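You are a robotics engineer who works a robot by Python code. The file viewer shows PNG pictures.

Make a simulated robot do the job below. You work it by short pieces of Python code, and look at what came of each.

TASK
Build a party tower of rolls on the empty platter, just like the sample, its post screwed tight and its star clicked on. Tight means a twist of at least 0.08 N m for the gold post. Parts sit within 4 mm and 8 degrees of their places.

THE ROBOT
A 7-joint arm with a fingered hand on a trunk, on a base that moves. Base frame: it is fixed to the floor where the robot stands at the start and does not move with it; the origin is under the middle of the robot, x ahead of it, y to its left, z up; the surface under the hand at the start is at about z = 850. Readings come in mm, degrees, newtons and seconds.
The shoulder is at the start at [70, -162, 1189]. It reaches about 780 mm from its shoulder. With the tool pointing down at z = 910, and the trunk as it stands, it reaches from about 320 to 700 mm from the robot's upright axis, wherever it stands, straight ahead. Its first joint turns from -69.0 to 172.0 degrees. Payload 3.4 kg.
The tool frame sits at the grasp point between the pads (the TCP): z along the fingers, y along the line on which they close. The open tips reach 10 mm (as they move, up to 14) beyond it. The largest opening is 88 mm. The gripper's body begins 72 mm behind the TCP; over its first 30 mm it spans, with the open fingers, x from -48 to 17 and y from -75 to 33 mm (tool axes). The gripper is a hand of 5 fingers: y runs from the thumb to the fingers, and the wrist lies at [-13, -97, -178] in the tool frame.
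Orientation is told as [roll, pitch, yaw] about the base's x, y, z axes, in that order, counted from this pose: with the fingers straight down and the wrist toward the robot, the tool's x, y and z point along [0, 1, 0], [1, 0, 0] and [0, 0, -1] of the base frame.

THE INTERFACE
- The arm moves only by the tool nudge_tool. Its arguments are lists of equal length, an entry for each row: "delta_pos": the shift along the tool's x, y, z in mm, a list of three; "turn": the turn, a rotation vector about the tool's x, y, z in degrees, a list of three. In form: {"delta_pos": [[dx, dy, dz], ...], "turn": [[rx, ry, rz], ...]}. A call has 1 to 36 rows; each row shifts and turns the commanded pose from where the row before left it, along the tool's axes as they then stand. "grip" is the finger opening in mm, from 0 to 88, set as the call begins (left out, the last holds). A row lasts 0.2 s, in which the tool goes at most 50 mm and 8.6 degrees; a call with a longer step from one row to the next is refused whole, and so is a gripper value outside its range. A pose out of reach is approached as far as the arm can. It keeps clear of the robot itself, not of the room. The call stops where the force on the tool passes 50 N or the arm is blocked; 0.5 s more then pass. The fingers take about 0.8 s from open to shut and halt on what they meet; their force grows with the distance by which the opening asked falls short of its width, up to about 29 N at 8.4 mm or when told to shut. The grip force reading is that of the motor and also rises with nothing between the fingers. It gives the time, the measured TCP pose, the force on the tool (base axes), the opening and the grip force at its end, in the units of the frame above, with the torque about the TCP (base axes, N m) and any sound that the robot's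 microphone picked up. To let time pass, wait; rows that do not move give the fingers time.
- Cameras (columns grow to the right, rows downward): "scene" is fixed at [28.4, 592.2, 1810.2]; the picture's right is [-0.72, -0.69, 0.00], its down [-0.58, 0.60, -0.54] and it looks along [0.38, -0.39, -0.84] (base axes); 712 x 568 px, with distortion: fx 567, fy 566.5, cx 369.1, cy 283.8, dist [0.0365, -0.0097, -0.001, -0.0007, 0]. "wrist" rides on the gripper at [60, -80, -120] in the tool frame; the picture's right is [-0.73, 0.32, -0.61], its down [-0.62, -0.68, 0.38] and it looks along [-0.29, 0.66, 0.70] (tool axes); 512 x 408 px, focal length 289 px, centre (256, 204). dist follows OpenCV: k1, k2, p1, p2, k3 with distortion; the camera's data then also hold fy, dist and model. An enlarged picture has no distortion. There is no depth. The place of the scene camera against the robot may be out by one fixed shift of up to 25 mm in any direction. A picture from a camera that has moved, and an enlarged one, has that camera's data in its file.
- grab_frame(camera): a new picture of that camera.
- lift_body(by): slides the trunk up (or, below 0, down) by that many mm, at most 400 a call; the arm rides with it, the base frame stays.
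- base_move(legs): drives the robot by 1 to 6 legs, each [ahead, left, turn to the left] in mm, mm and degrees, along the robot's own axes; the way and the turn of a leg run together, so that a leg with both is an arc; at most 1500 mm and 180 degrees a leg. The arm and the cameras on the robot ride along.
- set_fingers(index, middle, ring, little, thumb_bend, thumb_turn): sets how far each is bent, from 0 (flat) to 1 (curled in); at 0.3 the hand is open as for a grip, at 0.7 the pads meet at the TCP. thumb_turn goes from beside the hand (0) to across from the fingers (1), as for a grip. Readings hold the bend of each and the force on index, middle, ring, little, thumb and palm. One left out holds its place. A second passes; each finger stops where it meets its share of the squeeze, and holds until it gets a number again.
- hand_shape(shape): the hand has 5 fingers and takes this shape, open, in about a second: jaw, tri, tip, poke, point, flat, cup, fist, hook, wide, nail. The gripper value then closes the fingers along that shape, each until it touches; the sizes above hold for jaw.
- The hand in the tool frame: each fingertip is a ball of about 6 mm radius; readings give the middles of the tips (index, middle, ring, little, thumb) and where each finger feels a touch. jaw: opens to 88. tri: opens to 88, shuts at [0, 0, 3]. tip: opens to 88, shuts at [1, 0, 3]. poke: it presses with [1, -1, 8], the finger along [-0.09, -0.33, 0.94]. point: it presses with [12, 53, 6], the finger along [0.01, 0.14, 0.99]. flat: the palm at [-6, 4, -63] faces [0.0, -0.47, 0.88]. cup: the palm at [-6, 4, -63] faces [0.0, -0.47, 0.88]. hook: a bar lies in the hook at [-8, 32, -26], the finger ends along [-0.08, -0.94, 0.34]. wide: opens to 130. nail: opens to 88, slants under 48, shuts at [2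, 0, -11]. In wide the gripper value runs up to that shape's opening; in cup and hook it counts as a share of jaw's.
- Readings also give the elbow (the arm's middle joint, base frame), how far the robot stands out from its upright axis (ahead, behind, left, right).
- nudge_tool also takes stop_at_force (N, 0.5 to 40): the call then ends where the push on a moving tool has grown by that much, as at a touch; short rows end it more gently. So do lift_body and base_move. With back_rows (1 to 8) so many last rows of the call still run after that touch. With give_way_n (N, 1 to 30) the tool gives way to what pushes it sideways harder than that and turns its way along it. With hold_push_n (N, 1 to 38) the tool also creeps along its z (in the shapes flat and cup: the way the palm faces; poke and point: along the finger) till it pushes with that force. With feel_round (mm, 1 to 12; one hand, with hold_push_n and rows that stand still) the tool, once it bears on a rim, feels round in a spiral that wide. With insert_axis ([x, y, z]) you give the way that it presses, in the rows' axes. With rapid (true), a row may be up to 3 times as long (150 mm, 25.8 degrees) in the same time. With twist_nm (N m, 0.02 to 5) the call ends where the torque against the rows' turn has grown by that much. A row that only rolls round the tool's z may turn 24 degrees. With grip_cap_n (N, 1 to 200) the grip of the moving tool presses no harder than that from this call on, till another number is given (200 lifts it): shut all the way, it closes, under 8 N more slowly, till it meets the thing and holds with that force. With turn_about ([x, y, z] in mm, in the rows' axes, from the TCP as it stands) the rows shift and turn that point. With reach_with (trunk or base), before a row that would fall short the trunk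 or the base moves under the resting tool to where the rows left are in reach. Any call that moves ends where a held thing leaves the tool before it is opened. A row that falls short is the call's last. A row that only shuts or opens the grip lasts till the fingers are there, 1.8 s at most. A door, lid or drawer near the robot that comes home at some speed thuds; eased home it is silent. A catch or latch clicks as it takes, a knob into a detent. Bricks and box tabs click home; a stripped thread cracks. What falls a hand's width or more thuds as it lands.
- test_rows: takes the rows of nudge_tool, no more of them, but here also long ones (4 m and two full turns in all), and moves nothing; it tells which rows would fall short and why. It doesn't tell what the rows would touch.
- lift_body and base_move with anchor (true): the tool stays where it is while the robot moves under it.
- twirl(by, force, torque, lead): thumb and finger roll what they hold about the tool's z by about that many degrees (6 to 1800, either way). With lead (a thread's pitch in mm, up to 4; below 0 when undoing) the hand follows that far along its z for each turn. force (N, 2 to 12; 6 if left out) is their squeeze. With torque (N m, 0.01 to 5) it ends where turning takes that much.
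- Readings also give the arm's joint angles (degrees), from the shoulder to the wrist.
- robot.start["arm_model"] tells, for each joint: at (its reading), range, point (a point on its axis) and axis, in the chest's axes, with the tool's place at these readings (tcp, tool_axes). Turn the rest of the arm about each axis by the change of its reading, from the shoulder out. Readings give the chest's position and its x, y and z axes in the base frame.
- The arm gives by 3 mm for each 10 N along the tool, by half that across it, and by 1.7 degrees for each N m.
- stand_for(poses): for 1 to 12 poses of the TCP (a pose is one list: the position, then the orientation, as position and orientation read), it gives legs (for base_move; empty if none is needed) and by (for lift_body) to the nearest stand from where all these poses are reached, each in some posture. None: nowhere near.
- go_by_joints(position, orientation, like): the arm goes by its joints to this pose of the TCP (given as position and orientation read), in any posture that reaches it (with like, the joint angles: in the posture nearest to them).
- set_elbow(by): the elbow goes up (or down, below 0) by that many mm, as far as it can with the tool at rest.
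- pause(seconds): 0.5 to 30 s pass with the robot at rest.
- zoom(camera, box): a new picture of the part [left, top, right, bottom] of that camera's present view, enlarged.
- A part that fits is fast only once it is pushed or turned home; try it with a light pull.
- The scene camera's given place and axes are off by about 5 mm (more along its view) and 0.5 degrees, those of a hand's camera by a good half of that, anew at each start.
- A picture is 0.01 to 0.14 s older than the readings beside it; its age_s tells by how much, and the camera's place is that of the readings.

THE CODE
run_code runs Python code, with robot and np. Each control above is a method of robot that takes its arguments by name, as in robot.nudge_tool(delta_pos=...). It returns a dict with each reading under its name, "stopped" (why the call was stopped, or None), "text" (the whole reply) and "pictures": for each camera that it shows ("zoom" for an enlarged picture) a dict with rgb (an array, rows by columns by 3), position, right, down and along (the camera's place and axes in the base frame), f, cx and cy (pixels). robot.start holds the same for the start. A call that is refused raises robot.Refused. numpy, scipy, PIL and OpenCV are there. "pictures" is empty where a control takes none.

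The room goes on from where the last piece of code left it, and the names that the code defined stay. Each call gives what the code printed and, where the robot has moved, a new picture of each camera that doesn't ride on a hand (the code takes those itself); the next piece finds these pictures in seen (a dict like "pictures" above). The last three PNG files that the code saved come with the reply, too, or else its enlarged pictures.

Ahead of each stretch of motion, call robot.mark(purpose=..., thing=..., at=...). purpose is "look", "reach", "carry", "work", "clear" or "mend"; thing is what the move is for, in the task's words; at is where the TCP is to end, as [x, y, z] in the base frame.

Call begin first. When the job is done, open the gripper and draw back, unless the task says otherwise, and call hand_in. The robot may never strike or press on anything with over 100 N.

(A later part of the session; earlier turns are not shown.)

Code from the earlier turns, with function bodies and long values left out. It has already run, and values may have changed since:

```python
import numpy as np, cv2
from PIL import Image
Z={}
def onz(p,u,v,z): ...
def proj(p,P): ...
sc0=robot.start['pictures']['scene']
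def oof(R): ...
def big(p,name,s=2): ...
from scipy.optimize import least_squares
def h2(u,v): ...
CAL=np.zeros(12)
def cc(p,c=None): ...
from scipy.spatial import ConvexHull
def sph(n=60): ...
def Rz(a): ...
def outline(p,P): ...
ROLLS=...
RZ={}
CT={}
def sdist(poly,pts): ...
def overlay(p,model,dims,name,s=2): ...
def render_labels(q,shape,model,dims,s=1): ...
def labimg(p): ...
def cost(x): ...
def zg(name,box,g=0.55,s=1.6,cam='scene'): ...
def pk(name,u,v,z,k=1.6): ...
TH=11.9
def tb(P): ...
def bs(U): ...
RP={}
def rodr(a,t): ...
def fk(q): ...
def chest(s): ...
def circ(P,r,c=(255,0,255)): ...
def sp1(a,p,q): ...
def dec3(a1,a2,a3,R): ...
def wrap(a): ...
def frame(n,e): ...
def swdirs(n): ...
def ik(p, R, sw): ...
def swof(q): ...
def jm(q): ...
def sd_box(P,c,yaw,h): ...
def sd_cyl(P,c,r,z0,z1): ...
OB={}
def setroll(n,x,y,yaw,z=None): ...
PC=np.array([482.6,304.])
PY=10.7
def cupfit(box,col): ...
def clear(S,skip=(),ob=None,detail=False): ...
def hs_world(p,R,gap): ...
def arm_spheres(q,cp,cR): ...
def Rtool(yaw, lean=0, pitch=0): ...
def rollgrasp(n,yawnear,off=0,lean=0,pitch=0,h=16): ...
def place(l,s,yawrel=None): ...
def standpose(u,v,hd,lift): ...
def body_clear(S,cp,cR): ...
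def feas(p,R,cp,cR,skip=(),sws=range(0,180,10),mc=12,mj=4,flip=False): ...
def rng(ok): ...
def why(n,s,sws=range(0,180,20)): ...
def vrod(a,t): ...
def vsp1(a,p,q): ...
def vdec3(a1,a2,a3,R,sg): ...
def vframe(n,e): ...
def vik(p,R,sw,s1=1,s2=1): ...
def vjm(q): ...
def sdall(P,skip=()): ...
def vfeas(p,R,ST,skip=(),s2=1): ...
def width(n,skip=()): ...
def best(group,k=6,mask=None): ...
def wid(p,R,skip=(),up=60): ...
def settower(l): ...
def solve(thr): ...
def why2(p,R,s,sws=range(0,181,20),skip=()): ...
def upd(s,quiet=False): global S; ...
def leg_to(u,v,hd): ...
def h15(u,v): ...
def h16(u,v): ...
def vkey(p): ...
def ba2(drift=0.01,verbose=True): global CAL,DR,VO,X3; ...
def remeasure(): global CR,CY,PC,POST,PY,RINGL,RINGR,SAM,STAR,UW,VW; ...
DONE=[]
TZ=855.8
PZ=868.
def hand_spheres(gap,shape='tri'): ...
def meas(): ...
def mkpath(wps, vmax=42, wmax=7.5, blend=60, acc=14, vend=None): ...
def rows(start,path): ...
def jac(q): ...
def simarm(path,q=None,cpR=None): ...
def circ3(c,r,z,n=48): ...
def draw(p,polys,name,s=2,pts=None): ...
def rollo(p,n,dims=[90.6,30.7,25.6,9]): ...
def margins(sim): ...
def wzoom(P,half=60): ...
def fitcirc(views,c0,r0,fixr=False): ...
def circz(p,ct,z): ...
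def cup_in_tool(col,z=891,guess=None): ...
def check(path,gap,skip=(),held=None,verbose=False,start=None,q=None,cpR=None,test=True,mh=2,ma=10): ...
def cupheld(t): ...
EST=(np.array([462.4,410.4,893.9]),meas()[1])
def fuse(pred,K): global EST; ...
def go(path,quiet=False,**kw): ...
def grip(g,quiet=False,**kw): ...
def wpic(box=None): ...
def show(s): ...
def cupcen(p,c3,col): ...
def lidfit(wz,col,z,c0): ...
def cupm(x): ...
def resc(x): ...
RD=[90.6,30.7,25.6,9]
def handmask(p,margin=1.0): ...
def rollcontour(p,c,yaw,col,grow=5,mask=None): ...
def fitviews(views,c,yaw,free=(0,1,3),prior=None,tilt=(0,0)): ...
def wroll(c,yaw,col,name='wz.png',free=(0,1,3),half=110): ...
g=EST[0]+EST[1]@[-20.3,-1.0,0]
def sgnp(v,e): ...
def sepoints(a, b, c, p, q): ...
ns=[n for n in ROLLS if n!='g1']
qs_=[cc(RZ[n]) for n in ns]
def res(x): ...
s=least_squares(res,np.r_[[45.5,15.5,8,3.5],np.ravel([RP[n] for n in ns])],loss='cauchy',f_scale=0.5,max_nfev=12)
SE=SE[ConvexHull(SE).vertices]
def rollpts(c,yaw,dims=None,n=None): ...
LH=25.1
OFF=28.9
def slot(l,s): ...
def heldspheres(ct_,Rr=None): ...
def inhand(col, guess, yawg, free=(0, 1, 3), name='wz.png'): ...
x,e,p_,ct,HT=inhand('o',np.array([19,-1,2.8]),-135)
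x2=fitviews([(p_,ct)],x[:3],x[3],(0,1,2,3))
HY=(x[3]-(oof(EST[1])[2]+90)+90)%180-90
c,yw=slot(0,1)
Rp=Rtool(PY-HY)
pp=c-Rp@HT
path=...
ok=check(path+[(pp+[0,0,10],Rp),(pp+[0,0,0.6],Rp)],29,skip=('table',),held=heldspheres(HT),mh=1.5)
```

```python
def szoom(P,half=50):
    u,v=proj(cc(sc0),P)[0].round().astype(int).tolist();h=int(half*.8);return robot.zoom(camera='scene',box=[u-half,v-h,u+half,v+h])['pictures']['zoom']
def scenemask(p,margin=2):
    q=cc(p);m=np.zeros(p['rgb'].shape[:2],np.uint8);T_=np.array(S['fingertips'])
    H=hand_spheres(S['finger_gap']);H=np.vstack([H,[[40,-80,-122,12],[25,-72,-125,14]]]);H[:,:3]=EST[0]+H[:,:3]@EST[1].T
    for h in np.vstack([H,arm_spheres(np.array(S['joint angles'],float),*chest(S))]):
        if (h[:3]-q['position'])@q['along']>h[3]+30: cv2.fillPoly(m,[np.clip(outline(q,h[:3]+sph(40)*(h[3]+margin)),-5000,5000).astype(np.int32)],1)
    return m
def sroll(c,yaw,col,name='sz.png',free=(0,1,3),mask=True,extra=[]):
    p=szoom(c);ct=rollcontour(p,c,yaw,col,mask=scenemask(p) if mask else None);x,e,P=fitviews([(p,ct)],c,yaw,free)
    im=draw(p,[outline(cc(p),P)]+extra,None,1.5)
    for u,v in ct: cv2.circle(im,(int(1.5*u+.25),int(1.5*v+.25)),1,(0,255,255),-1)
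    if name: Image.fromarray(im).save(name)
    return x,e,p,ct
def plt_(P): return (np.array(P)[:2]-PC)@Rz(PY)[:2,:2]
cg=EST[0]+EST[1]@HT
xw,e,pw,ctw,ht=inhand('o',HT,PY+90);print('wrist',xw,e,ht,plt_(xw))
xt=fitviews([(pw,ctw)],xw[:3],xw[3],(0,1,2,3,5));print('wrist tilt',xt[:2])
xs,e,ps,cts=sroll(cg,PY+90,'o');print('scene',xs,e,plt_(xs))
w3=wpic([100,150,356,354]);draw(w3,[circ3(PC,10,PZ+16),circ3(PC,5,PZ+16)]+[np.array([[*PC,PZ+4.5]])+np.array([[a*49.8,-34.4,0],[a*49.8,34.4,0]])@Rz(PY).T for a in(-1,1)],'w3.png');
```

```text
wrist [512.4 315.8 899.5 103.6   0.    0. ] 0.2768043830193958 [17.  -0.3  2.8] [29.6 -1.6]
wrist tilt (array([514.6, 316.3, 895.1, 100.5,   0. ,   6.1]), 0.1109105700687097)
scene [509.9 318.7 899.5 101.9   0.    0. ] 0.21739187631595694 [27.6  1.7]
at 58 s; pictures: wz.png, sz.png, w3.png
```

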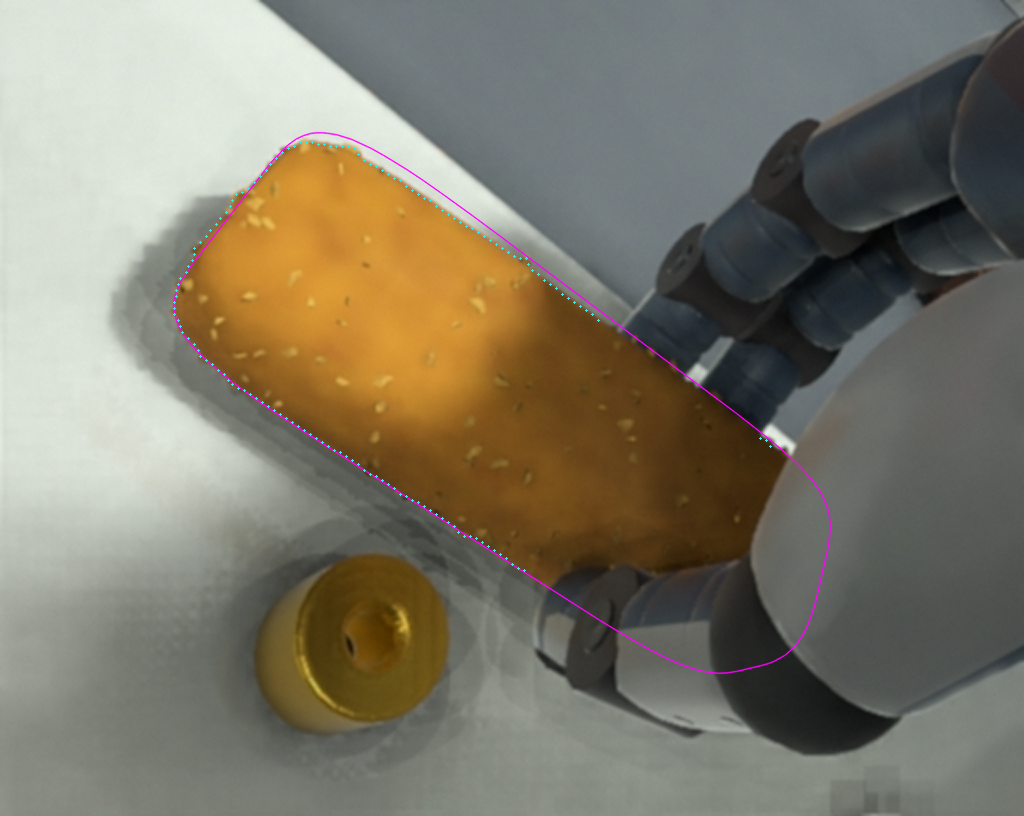

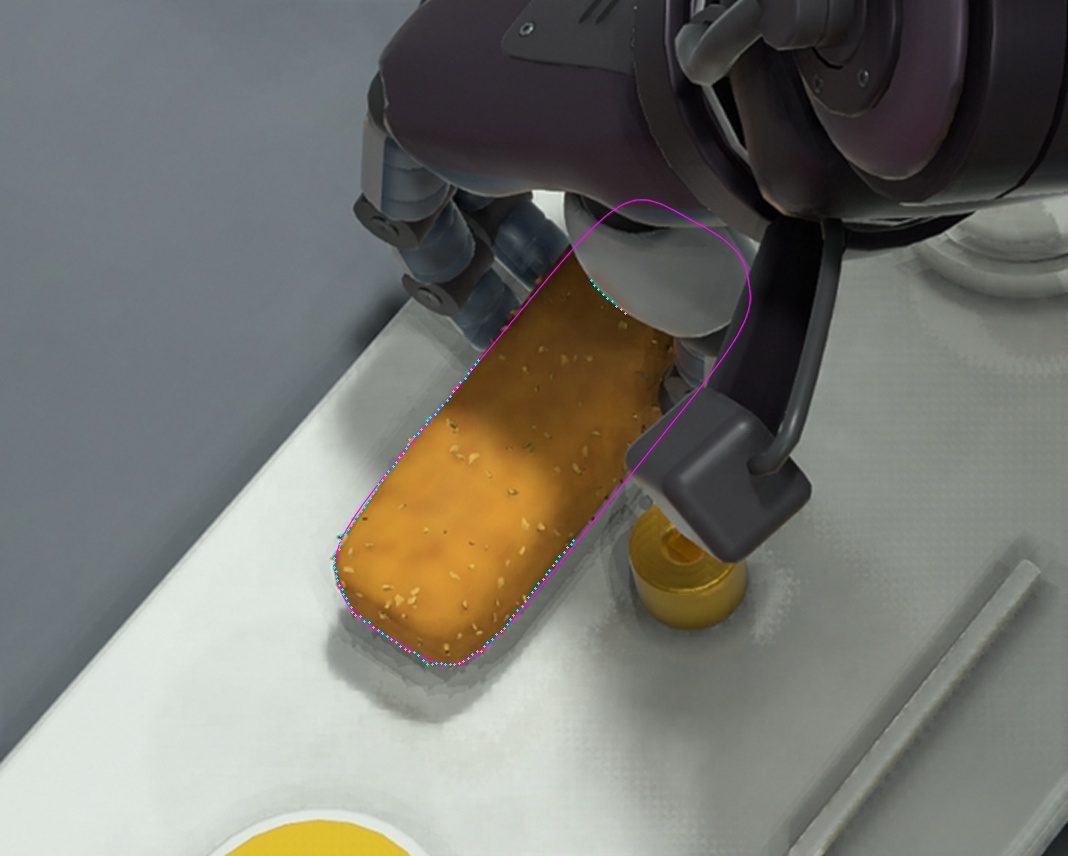

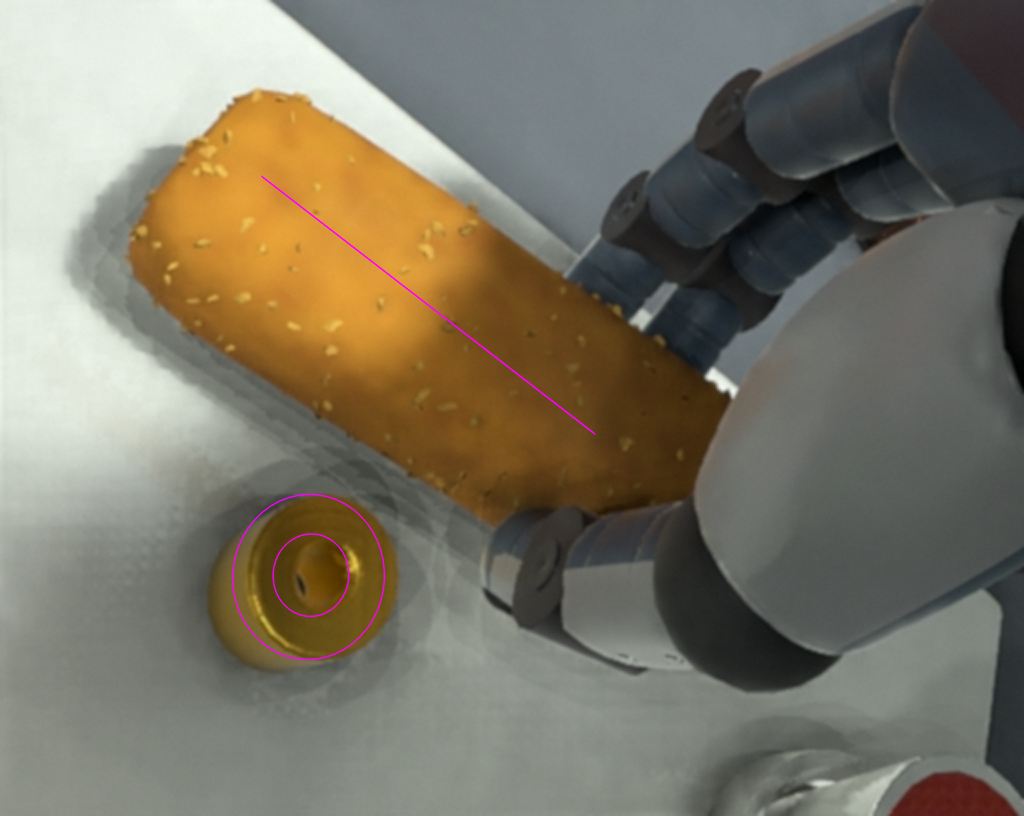

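```python
for z in (894,895.5,897):
    xs2=fitviews([(ps,cts)],np.array([*xs[:2],z]),100.5,(0,1,3),tilt=(0,6.3));xw2=fitviews([(pw,ctw)],np.array([*xs[:2],z]),100.5,(0,1,3,5),tilt=(0,6.3))
    print(z,'scene',plt_(xs2[0]),xs2[0][3].round(1),round(xs2[1],2),'wrist',plt_(xw2[0]),xw2[0][3:],round(xw2[1],2),(xw2[0][:3]-EST[0])@EST[1])
q=cc(w3);Z['sock1']=w3
top=[(322,497),(360,505),(390,540),(397,585),(380,630),(340,656),(300,655),(262,620),(248,575),(262,527),(290,503)]
for h in(14,15,16,17):
    W=np.array([onz(q,*h2(u,v),PZ+h) for u,v in top])[:,:2];s=least_squares(lambda x:np.linalg.norm(W-x[:2],axis=1)-x[2],[*PC,10]);print(h,plt_(s.x),s.x[2].round(2),'scene',plt_(onz(cc(Z['e_c']),322,290.5,PZ+h)))
print(plt_(EST[0]),EST[0][2]-PZ)
```

```text
894 scene [30.3 -0.8] 99.7 0.21 wrist [32.4 -1.5] [101.1   0.    5.1] 0.12 [17.1  2.6  8.3]
895.5 scene [29.6 -0.3] 99.6 0.22 wrist [31.6 -1.5] [100.3   0.    6.5] 0.12 [17.1  1.7  6.8]
897 scene [28.9  0.2] 99.5 0.24 wrist [30.8 -1.5] [99.5  0.   8.3] 0.16 [17.1  1.   5.3]
14 [ 1.7 -2.3] 10.12 scene [ 0.5 -0.5]
15 [ 1.4 -2. ] 10.05 scene [ 0.1 -0.1]
16 [ 1.  -1.7] 9.98 scene [-0.3  0.3]
17 [ 0.6 -1.4] 9.91 scene [-0.7  0.6]
[ 29.9 -18.6] 34.321711857708806
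at 58 s; pictures: none, as the robot has not moved
```

```python
tgt=EST[0]+Rz(PY)@[-0.8,-0.4,0];tgt[2]=PZ+14.3
path=mkpath([EST,(tgt+[0,0,8],EST[1]),(tgt,EST[1])],vmax=5,acc=4,blend=3,vend=2)
go(path,stop_at_force=2.5)
c,yw=slot(0,1)
xs,e,ps,cts=sroll(c,yw,'o');print('scene',xs,e,plt_(xs));print(fitviews([(ps,cts)],xs[:3],xs[3],(0,1,3,5))[:2])
xw,e,pw,ctw=wroll(c,yw,'o',half=125);print('wrist',xw,e,plt_(xw),(xw[:3]-EST[0])@EST[1]);xt=fitviews([(pw,ctw)],xw[:3],xw[3],(0,1,2,3,5));print('wrist tilt',xt[:2],(xt[0][:3]-EST[0])@EST[1])
```

```text
t 59.6 stop stopped in row 5: the force on the tool changed by as much as was asked; the commanded pose now lies on the row's line, as far along as the tool got | pos [514.1, 298.1, 888.4] tb [564.5 185.7 888.4] ori [0.1, 0.0, 10.4] | F [0.5, 0.3, -0.2] gap 27.0 ff [3.4, 2.7, 6.0] False | q [-28, 63, -37, 102, -6, -66, 139] sw 49 cz 1425.9
    touch [[6.8, 15.5, 2.8], [-8.0, 14.7, 3.4], None, None, [-0.2, -16.4, 2.7]]
    stopped in row 5 the force on the tool changed by as much as was asked; the commanded pose now lies on the row's line, as far along as the tool got
   err [-1.  -0.6  6.1] [0.09, 0.08, -0.11]
scene [512.  316.8 880.5  99.9   0.    0. ] 0.24847770140516148 [29.3 -0.6]
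(array([511.9, 317.1, 880.5, 100.8,   0. ,  -2.3]), 0.2235661006054483)
wrist [514.2 317.  880.5 100.2   0.    0. ] 0.14984202257664098 [31.5 -0.8] [18.5  3.5  7.9]
wrist tilt (array([513.3, 316.7, 882. ,  99.5,   0. ,   1.1]), 0.14382188279207037) [18.4  2.6  6.4]
at 60 s; pictures: scene, sz.png, wz.png
```

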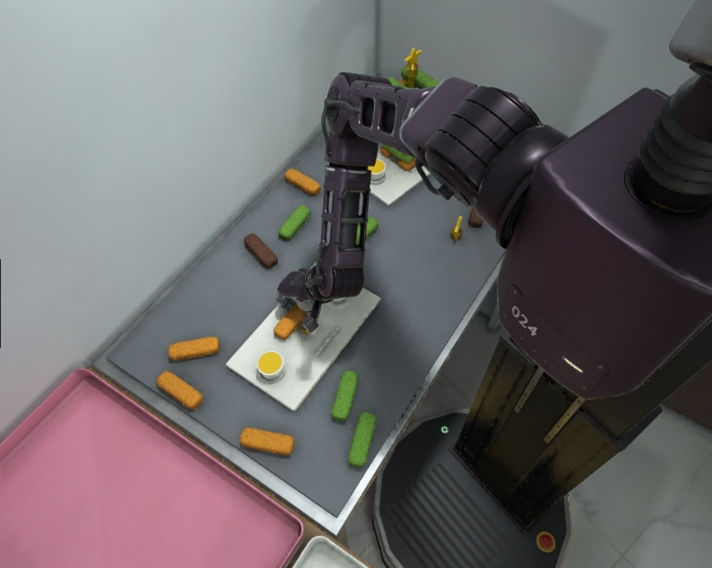

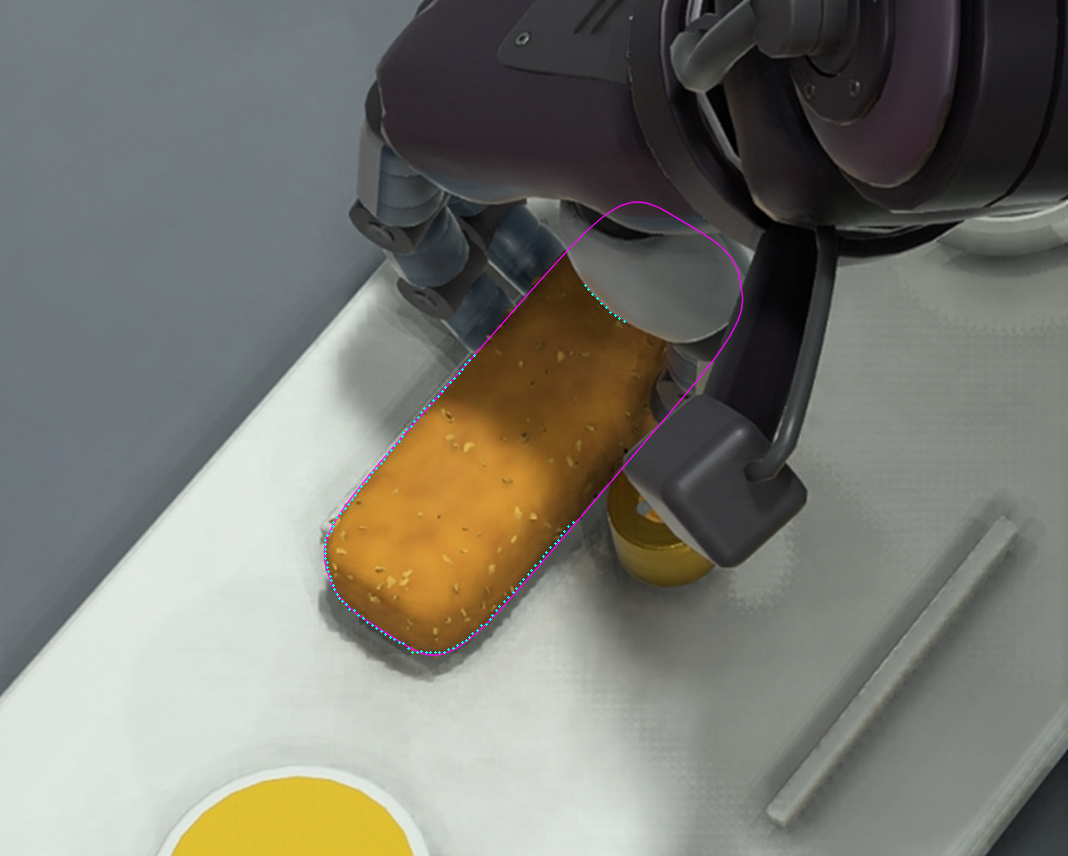

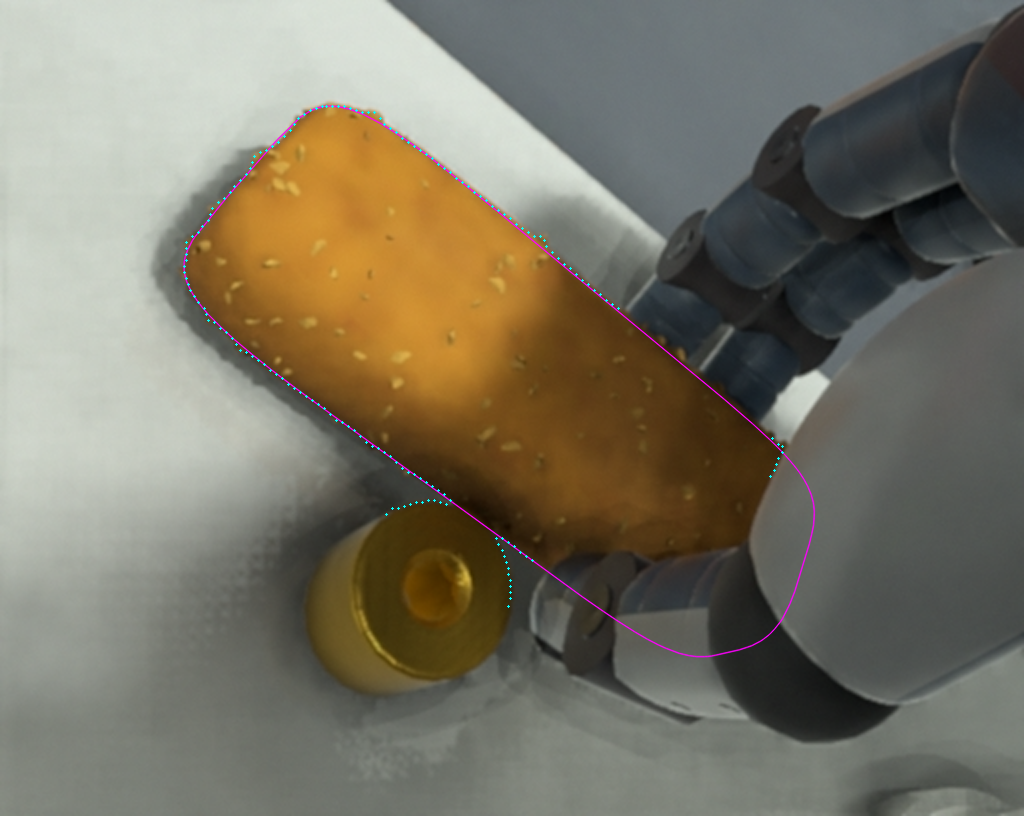

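```python
robot.mark(purpose='clear',thing='orange roll',at=(EST[0]+[0,0,35]).round(1).tolist())
grip(40)
dz=4.5;CAL[2]+=dz;TZ+=dz;PZ+=dz
for k in X3: X3[k]=X3[k]+[0,0,dz]
for n,o in list(OB.items()):
    OB[n]=(o[0],o[1]+[0,0,dz],o[2],o[3]) if o[0]!='cyl' else (o[0],o[1],o[2],o[3]+dz,o[4]+dz)
TOWER={}
def placed(name,l,s,x=None):
    c,yw=slot(l,s)
    if x is not None: c=np.array([x[0],x[1],c[2]]);yw=x[3]
    OB['T%d%+d'%(l,s)]=('rbox',c,yw,np.array([45,15.3,12.5]));TOWER[l,s]=(c,yw);DONE.append(name)
placed('o2',0,1)
c,yw=slot(0,1);xs,e,ps,cts=sroll(c,yw,'o');print('scene',xs,e,plt_(xs))
g,Rg=rollgrasp('o3',-45,-26,h=15.5)
path=mkpath([EST,(EST[0]+[0,0,42],EST[1]),(bs([660,270,925]),Rtool(TH-25)),(g+[0,0,30],Rg)],blend=35,wmax=7)
ok=check(path+mkpath([path[-1],(g,Rg)],vmax=20),40,skip=('table',),mh=0.5);print(ok)
```

```text
t 61.0 stop None | pos [514.1, 298.1, 888.4] tb [564.5 185.7 888.4] ori [0.1, 0.0, 10.4] | F [-0.5, 0.0, 0.2] gap 39.7 ff [0.1, 0.0, 0.0] False | q [-28, 63, -37, 102, -6, -66, 139] sw 49 cz 1425.9
    mean force [0.18, 0.11, 0.29]
scene [511.7 316.7 885.   99.6   0.    0. ] 0.23493684818736915 [29.  -0.6]
13 rows; hand (4.2, 'T0+1', 14, 0) arm (136.2, 'yel', 0, 12) held  ikerr 0.3 margins [ 0. 32.] q end [ 26.  46. -58.  54.  34. -75. 136.] sw 88
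True
at 61 s; pictures: scene, sz.png
```

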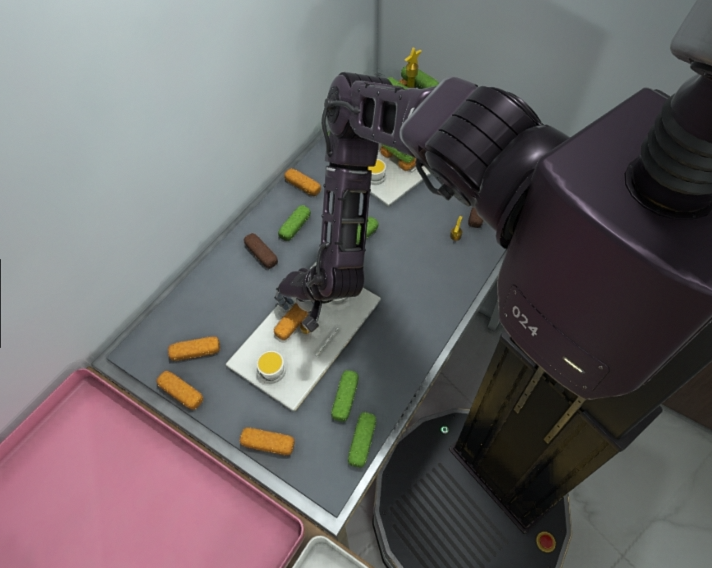

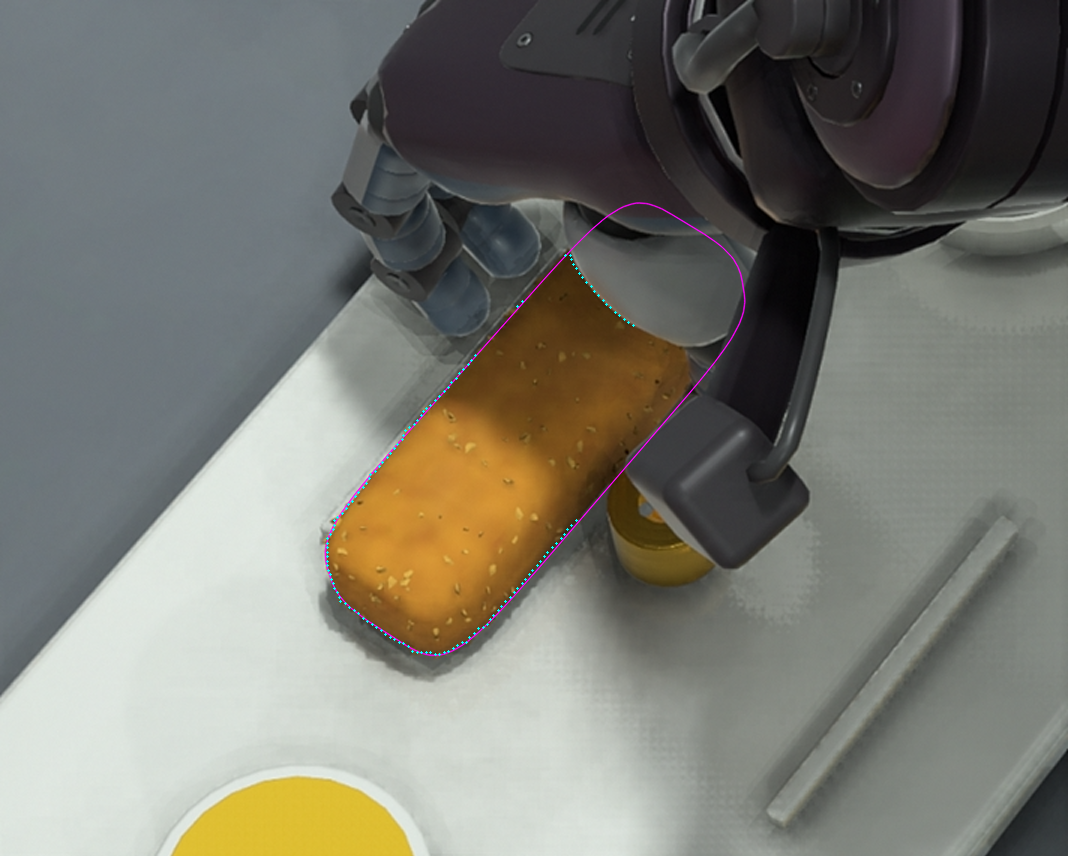

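```python
placed('o2',0,1,xs)
def approach_fix(n,off,yawnear,lean=0,pitch=0,h=15.3,name='wz.png'):
    c=OB[n][1];x,e,p_,ct=wroll(c,OB[n][2],n[0],name);d=(x[:3]-c)@EST[1]
    print('wrist sees',n,'off by (tool)',d,'yaw',round(x[3]-OB[n][2],1),'e',round(e,2),len(ct))
    g,Rg=rollgrasp(n,yawnear,off,lean,pitch,h)
    return g,Rg,x[:3]-c,e
g,Rg=rollgrasp('o3',-45,-25,h=15.3)
path=mkpath([EST,(EST[0]+[0,0,42],EST[1]),(bs([660,270,925]),Rtool(TH-25)),(g+[0,0,28],Rg)],blend=35,wmax=7)
if check(path+mkpath([path[-1],(g,Rg)],vmax=20),40,skip=('table',),mh=0.5):
    robot.mark(purpose='reach',thing='orange roll',at=g.round(1).tolist())
    go(path)
    g,Rg,d,e=approach_fix('o3',-25,-45)
    c,yw=slot(0,1);xs,e,ps,cts=sroll(c,yw,'o');print('placed',plt_(xs),xs[3]-yw,e)
```

```text
13 rows; hand (4.2, 'o3', 14, 11) arm (135.7, 'yel', 0, 12) held  ikerr 0.3 margins [ 0. 32.] q end [ 26.  45. -56.  53.  33. -76. 135.] sw 90
t 64.2 stop None | pos [589.4, 462.8, 901.8] tb [672.2 331.3 901.8] ori [-0.2, 0.1, -33.4] | F [-0.4, -0.5, 0.8] gap 40.1 ff [0.0, 0.0, 0.0] False | q [23, 50, -51, 62, 32, -81, 135] sw 91 cz 1426.4
   err [ 1.4 -1.  -1.8] [-0.11, 0.19, 0.37]
wrist sees o3 off by (tool) [-2.2  0.4  0. ] yaw -0.4 e 0.2 222
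placed [29.3 -0.4] -0.25602449316660625 0.26737108325174763
at 64 s; pictures: scene, wz.png, sz.png
```

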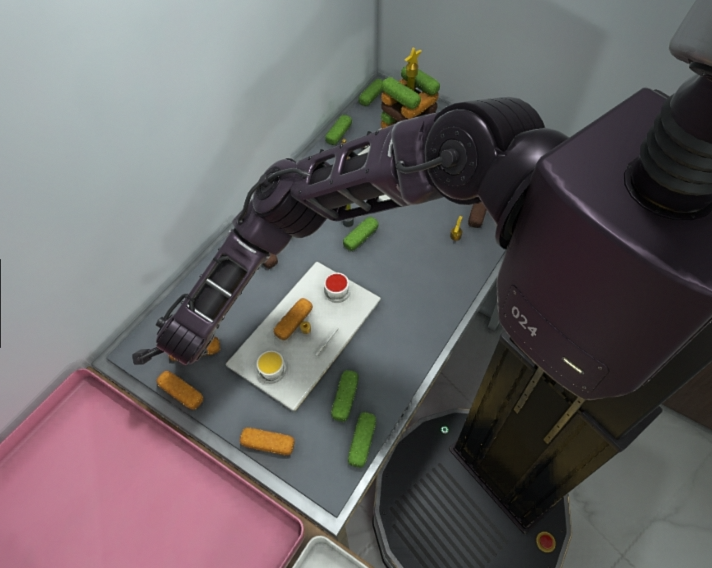

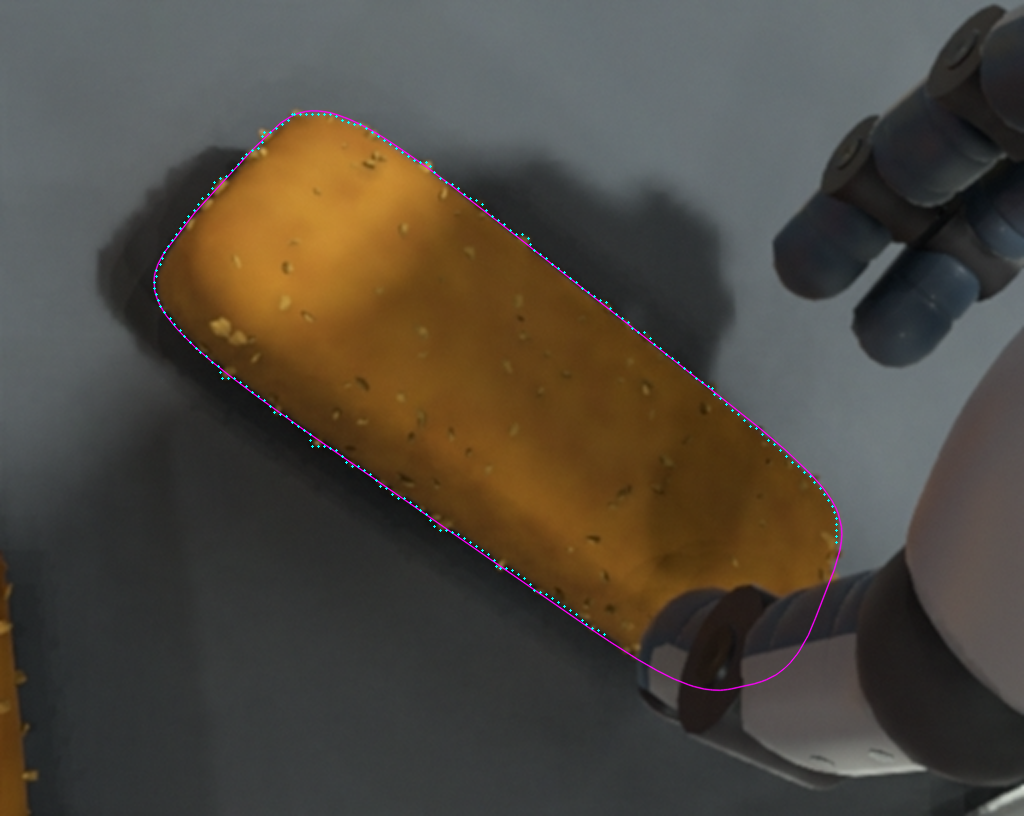

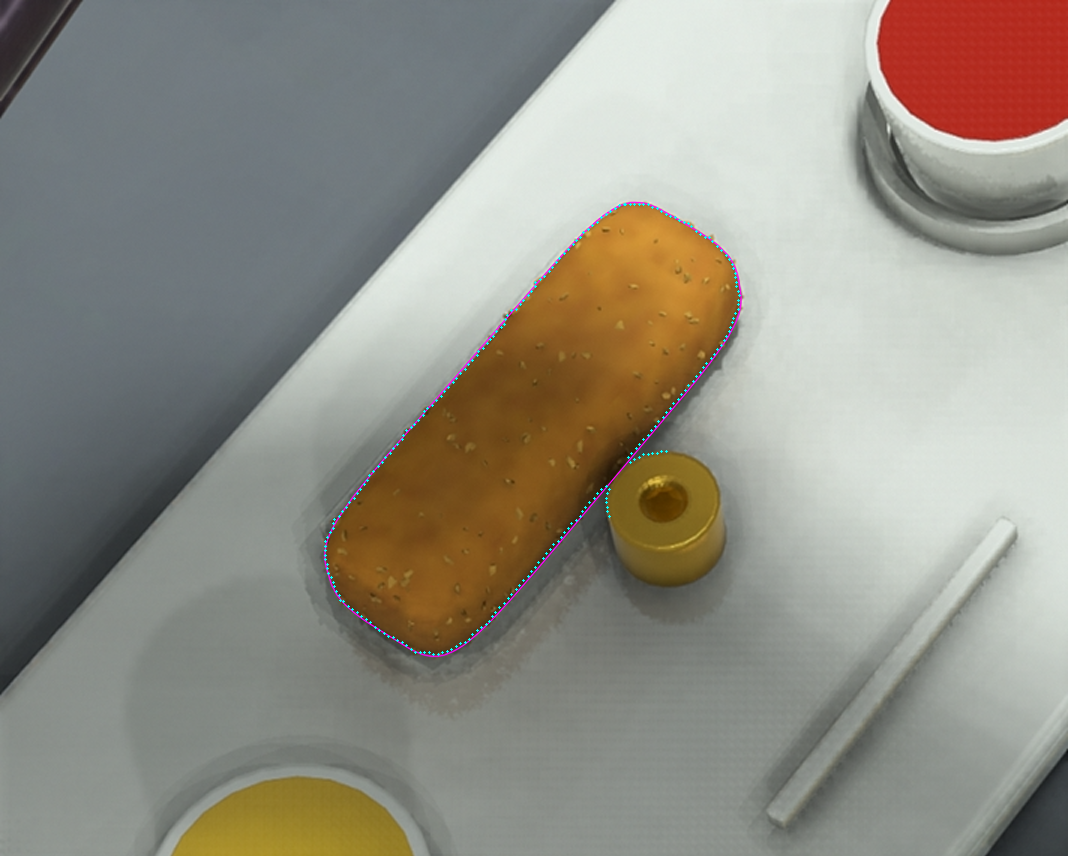

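```python
def descend_grip(g,Rg,gap,cap,gapopen=None,skip=('table',),mh=0.3,via=None):
    w=[EST]+([] if via is None else [via])+[(g,Rg)];path=mkpath(w,vmax=14,acc=7,blend=10)
    if not check(path,S['finger_gap'] if gapopen is None else gapopen,skip=skip,mh=mh): return False
    go(path,quiet=True,**({} if gapopen is None else dict(grip=gapopen)))
    if S['stopped'] or np.linalg.norm(meas()[0]-g)>4: show(S);return False
    grip(gap,grip_cap_n=cap);return S['finger forces'][4]>cap*0.45
def measure_inhand(n,guess,name='wz.png'):
    global HT,HY
    yh=np.degrees(np.arctan2(EST[1][1,0],EST[1][0,0]))
    c=EST[0]+EST[1]@guess;c[2]=TZ+12.6
    x,e,p_,ct=wroll(c,yh,n[0],name,half=125);HT=(x[:3]-EST[0])@EST[1];HY=(x[3]-yh+90)%180-90
    print('in hand',HT,'yaw',round(HY,1),'e',round(e,2),len(ct));return x
g=g+d;setroll('o3',*(np.array(RP['o3'])+[d[0],d[1],0]))
if descend_grip(g,Rg,23,9):
    x=measure_inhand('o3',np.array([25,-0.5,2.8]))
    c,yw=slot(0,-1);Rp=Rtool(PY-HY);pp=c-Rp@HT;OB.pop('o3')
    path=mkpath([EST,(EST[0]+[0,0,24],Rz(8)@EST[1]),(bs([650,215,922]),Rtool(TH-14)),(pp+bs([50,0,48]),Rp),(pp+[0,0,40],Rp),(pp+[0,0,21],Rp)],vmax=32,wmax=7,acc=8,blend=30)
    ok=check(path+[(pp+[0,0,10],Rp),(pp+[0,0,0.6],Rp)],29,skip=('table',),held=heldspheres(HT),mh=0.5)
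    if ok:
        robot.mark(purpose='carry',thing='orange roll',at=pp.round(1).tolist())
        go(path)
        xw,e,pw,ctw,ht=inhand('o',HT,PY+90);xt=fitviews([(pw,ctw)],xw[:3],xw[3],(0,1,2,3,5));print('wrist',plt_(xw),ht,'tilt',xt[:2],plt_(xt[0]))
        xs,e,ps,cts=sroll(EST[0]+EST[1]@HT,PY+90,'o');print('scene',xs,e,plt_(xs))
```

```text
4 rows; hand (4.2, 'o3', 25, 2) arm (134.6, 'yel', 0, 3) held  ikerr 0.3 margins [ 1. 37.] q end [ 24.  45. -52.  54.  30. -76. 134.] sw 92
t 67.0 stop None | pos [588.3, 461.2, 875.8] tb [670.8 330.  875.8] ori [-0.2, 0.2, -33.6] | F [0.8, -0.4, 0.0] gap 25.7 ff [3.7, 4.1, 7.6] False | q [24, 45, -52, 54, 30, -77, 134] sw 92 cz 1426.4
    mean force [-0.03, -0.05, -0.08]
    touch [[7.9, 15.3, 3.0], [-7.0, 14.6, 3.4], None, None, [-0.5, -16.3, 3.8]]
in hand [26.1  0.1  2.8] yaw -0.3 e 0.2 181
16 rows; hand (4.3, 'socket', 9, 15) arm (138.1, 'yel', 0, 0) held [(0.9, 'plat', 1, 15), (3.8, 'socket', 11, 14)] ikerr 0.2 margins [ 1. 18.] q end [-11.  65. -66. 109.  -8. -76. 153.] sw 33
t 70.9 stop None | pos [457.2, 282.1, 909.6] tb [505.5 181.8 909.6] ori [0.2, -0.1, 10.4] | F [0.2, 0.2, -0.6] gap 25.3 ff [3.4, 4.4, 7.6] False | q [-10, 68, -67, 114, -7, -80, 154] sw 33 cz 1426.2
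    touch [[8.3, 15.0, 4.4], [-7.2, 14.4, 2.9], None, None, [0.3, -15.8, 2.5]]
   err [-2.2  1.   0.8] [0.21, -0.06, -0.34]
wrist [-31.2   0.1] [25.4 -1.1  2.8] tilt (array([455.4, 307.4, 900.3, 100.7,   0. ,   3.8]), 0.19107263904389019) [-28.1   0.5]
scene [452.2 307.7 906.6 102.    0.    0. ] 0.2048527312126965 [-31.2   1.4]
at 71 s; pictures: scene, wz.png, sz.png
```

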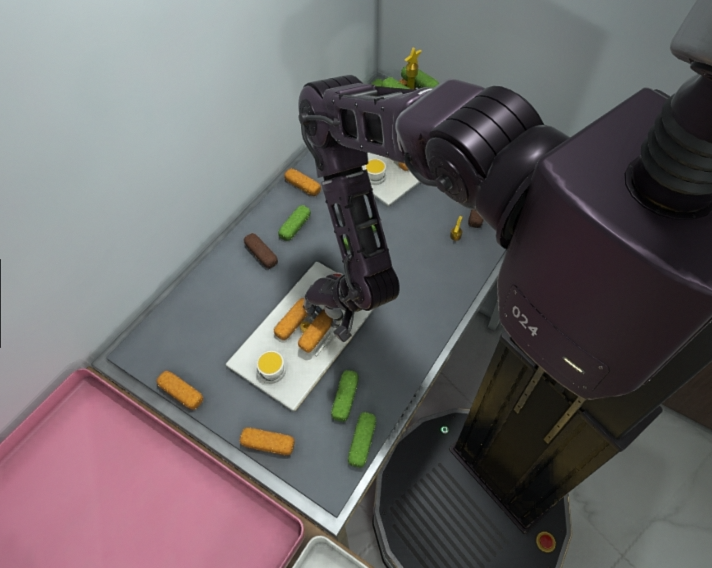

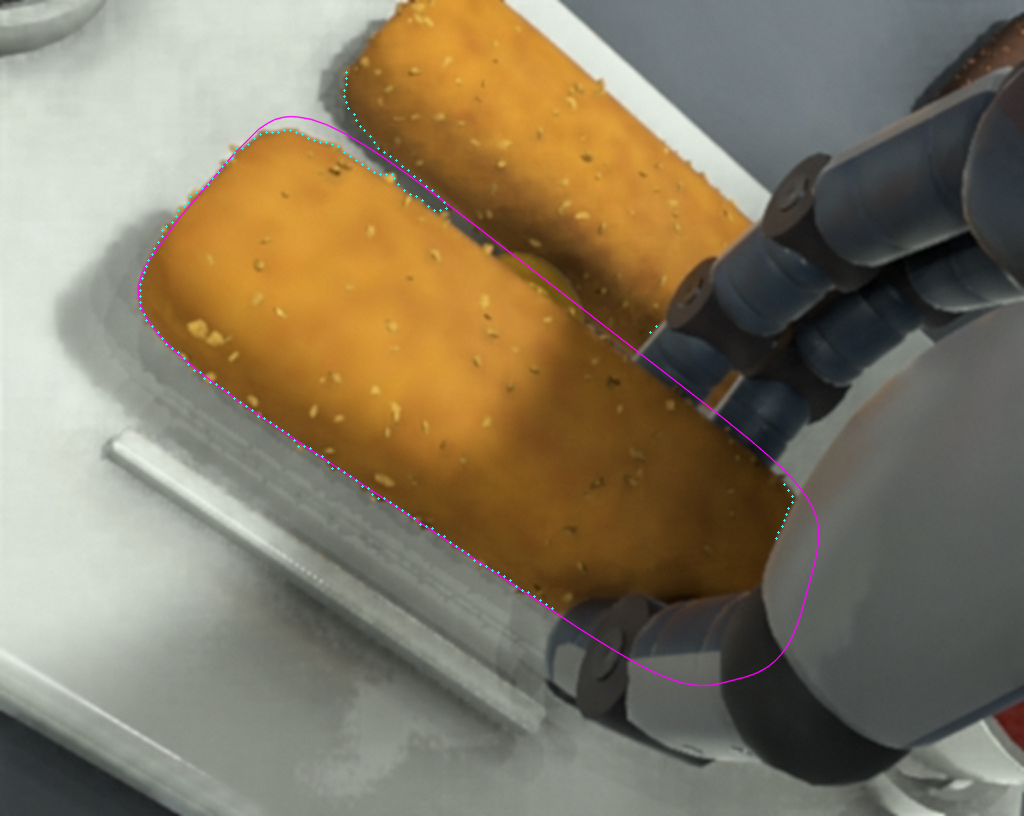

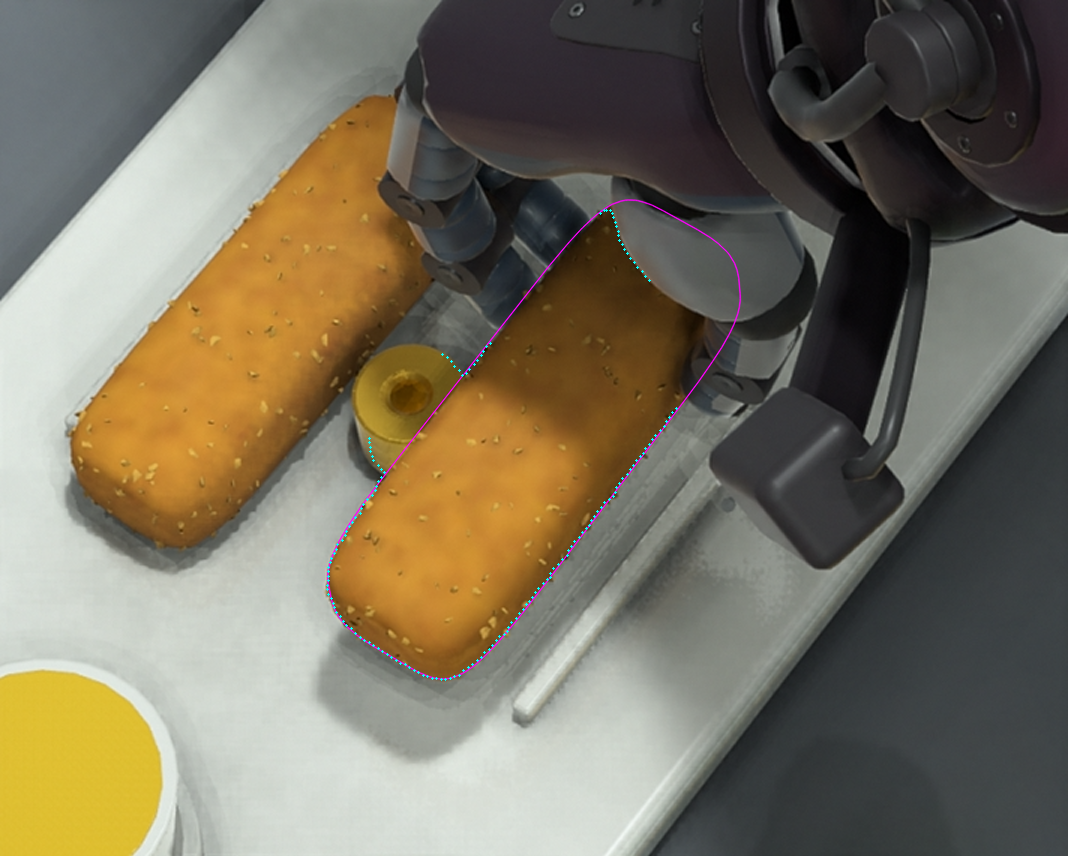

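```python
al=4.5
xs2=fitviews([(ps,cts)],np.array([*xs[:2],xs[2]-26*np.sin(np.radians(al))]),100.5,(0,1,3),tilt=(0,al));print(plt_(xs2[0]),xs2[:2],'tcp est',plt_(EST[0]))
cor=np.array([-OFF,0])-plt_(xs2[0]);print(cor)
cor=0.7*cor+0.3*(np.array([-OFF,0])-plt_(EST[0]+EST[1]@HT));print(cor)
tgt=EST[0]+Rz(PY)@[*cor,0];tgt[2]=PZ+14.3
path=mkpath([EST,(tgt+[0,0,12],EST[1]),(tgt,EST[1])],vmax=5,acc=4,blend=3,vend=2)
if np.abs(cor).max()<3:
    go(path,stop_at_force=2.5)
    c,yw=slot(0,-1);xs,e,ps,cts=sroll(c,yw,'o');print('scene',xs,e,plt_(xs))
    big(wpic([100,150,356,354]),'wz.png')
```

```text
[-30.4   0.2] (array([453.2, 306.7, 904.5, 100.4,   0. ,   4.5]), 0.19518013677729562) tcp est [-30.1 -25.3]
[ 1.5 -0.2]
[ 1.4 -0.4]
t 72.8 stop stopped in row 6: the force on the tool changed by as much as was asked; the commanded pose now lies on the row's line, as far along as the tool got | pos [458.8, 283.4, 886.4] tb [507.4 182.7 886.4] ori [0.2, -0.1, 10.4] | F [0.3, 0.5, -0.9] gap 25.3 ff [3.7, 4.3, 8.1] False | q [-10, 64, -67, 109, -8, -77, 154] sw 34 cz 1426.2
    touch [[7.7, 14.6, 3.1], [-6.9, 15.3, 2.8], None, None, [-0.5, -16.5, 3.7]]
    stopped in row 6 the force on the tool changed by as much as was asked; the commanded pose now lies on the row's line, as far along as the tool got
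   err [-0.7  1.8 -0.4] [0.09, -0.02, -0.14]
scene [455.  307.9 885.  100.9   0.    0. ] 0.17268963459036413 [-28.4   1.1]
at 73 s; pictures: scene, sz.png, wz.png
```

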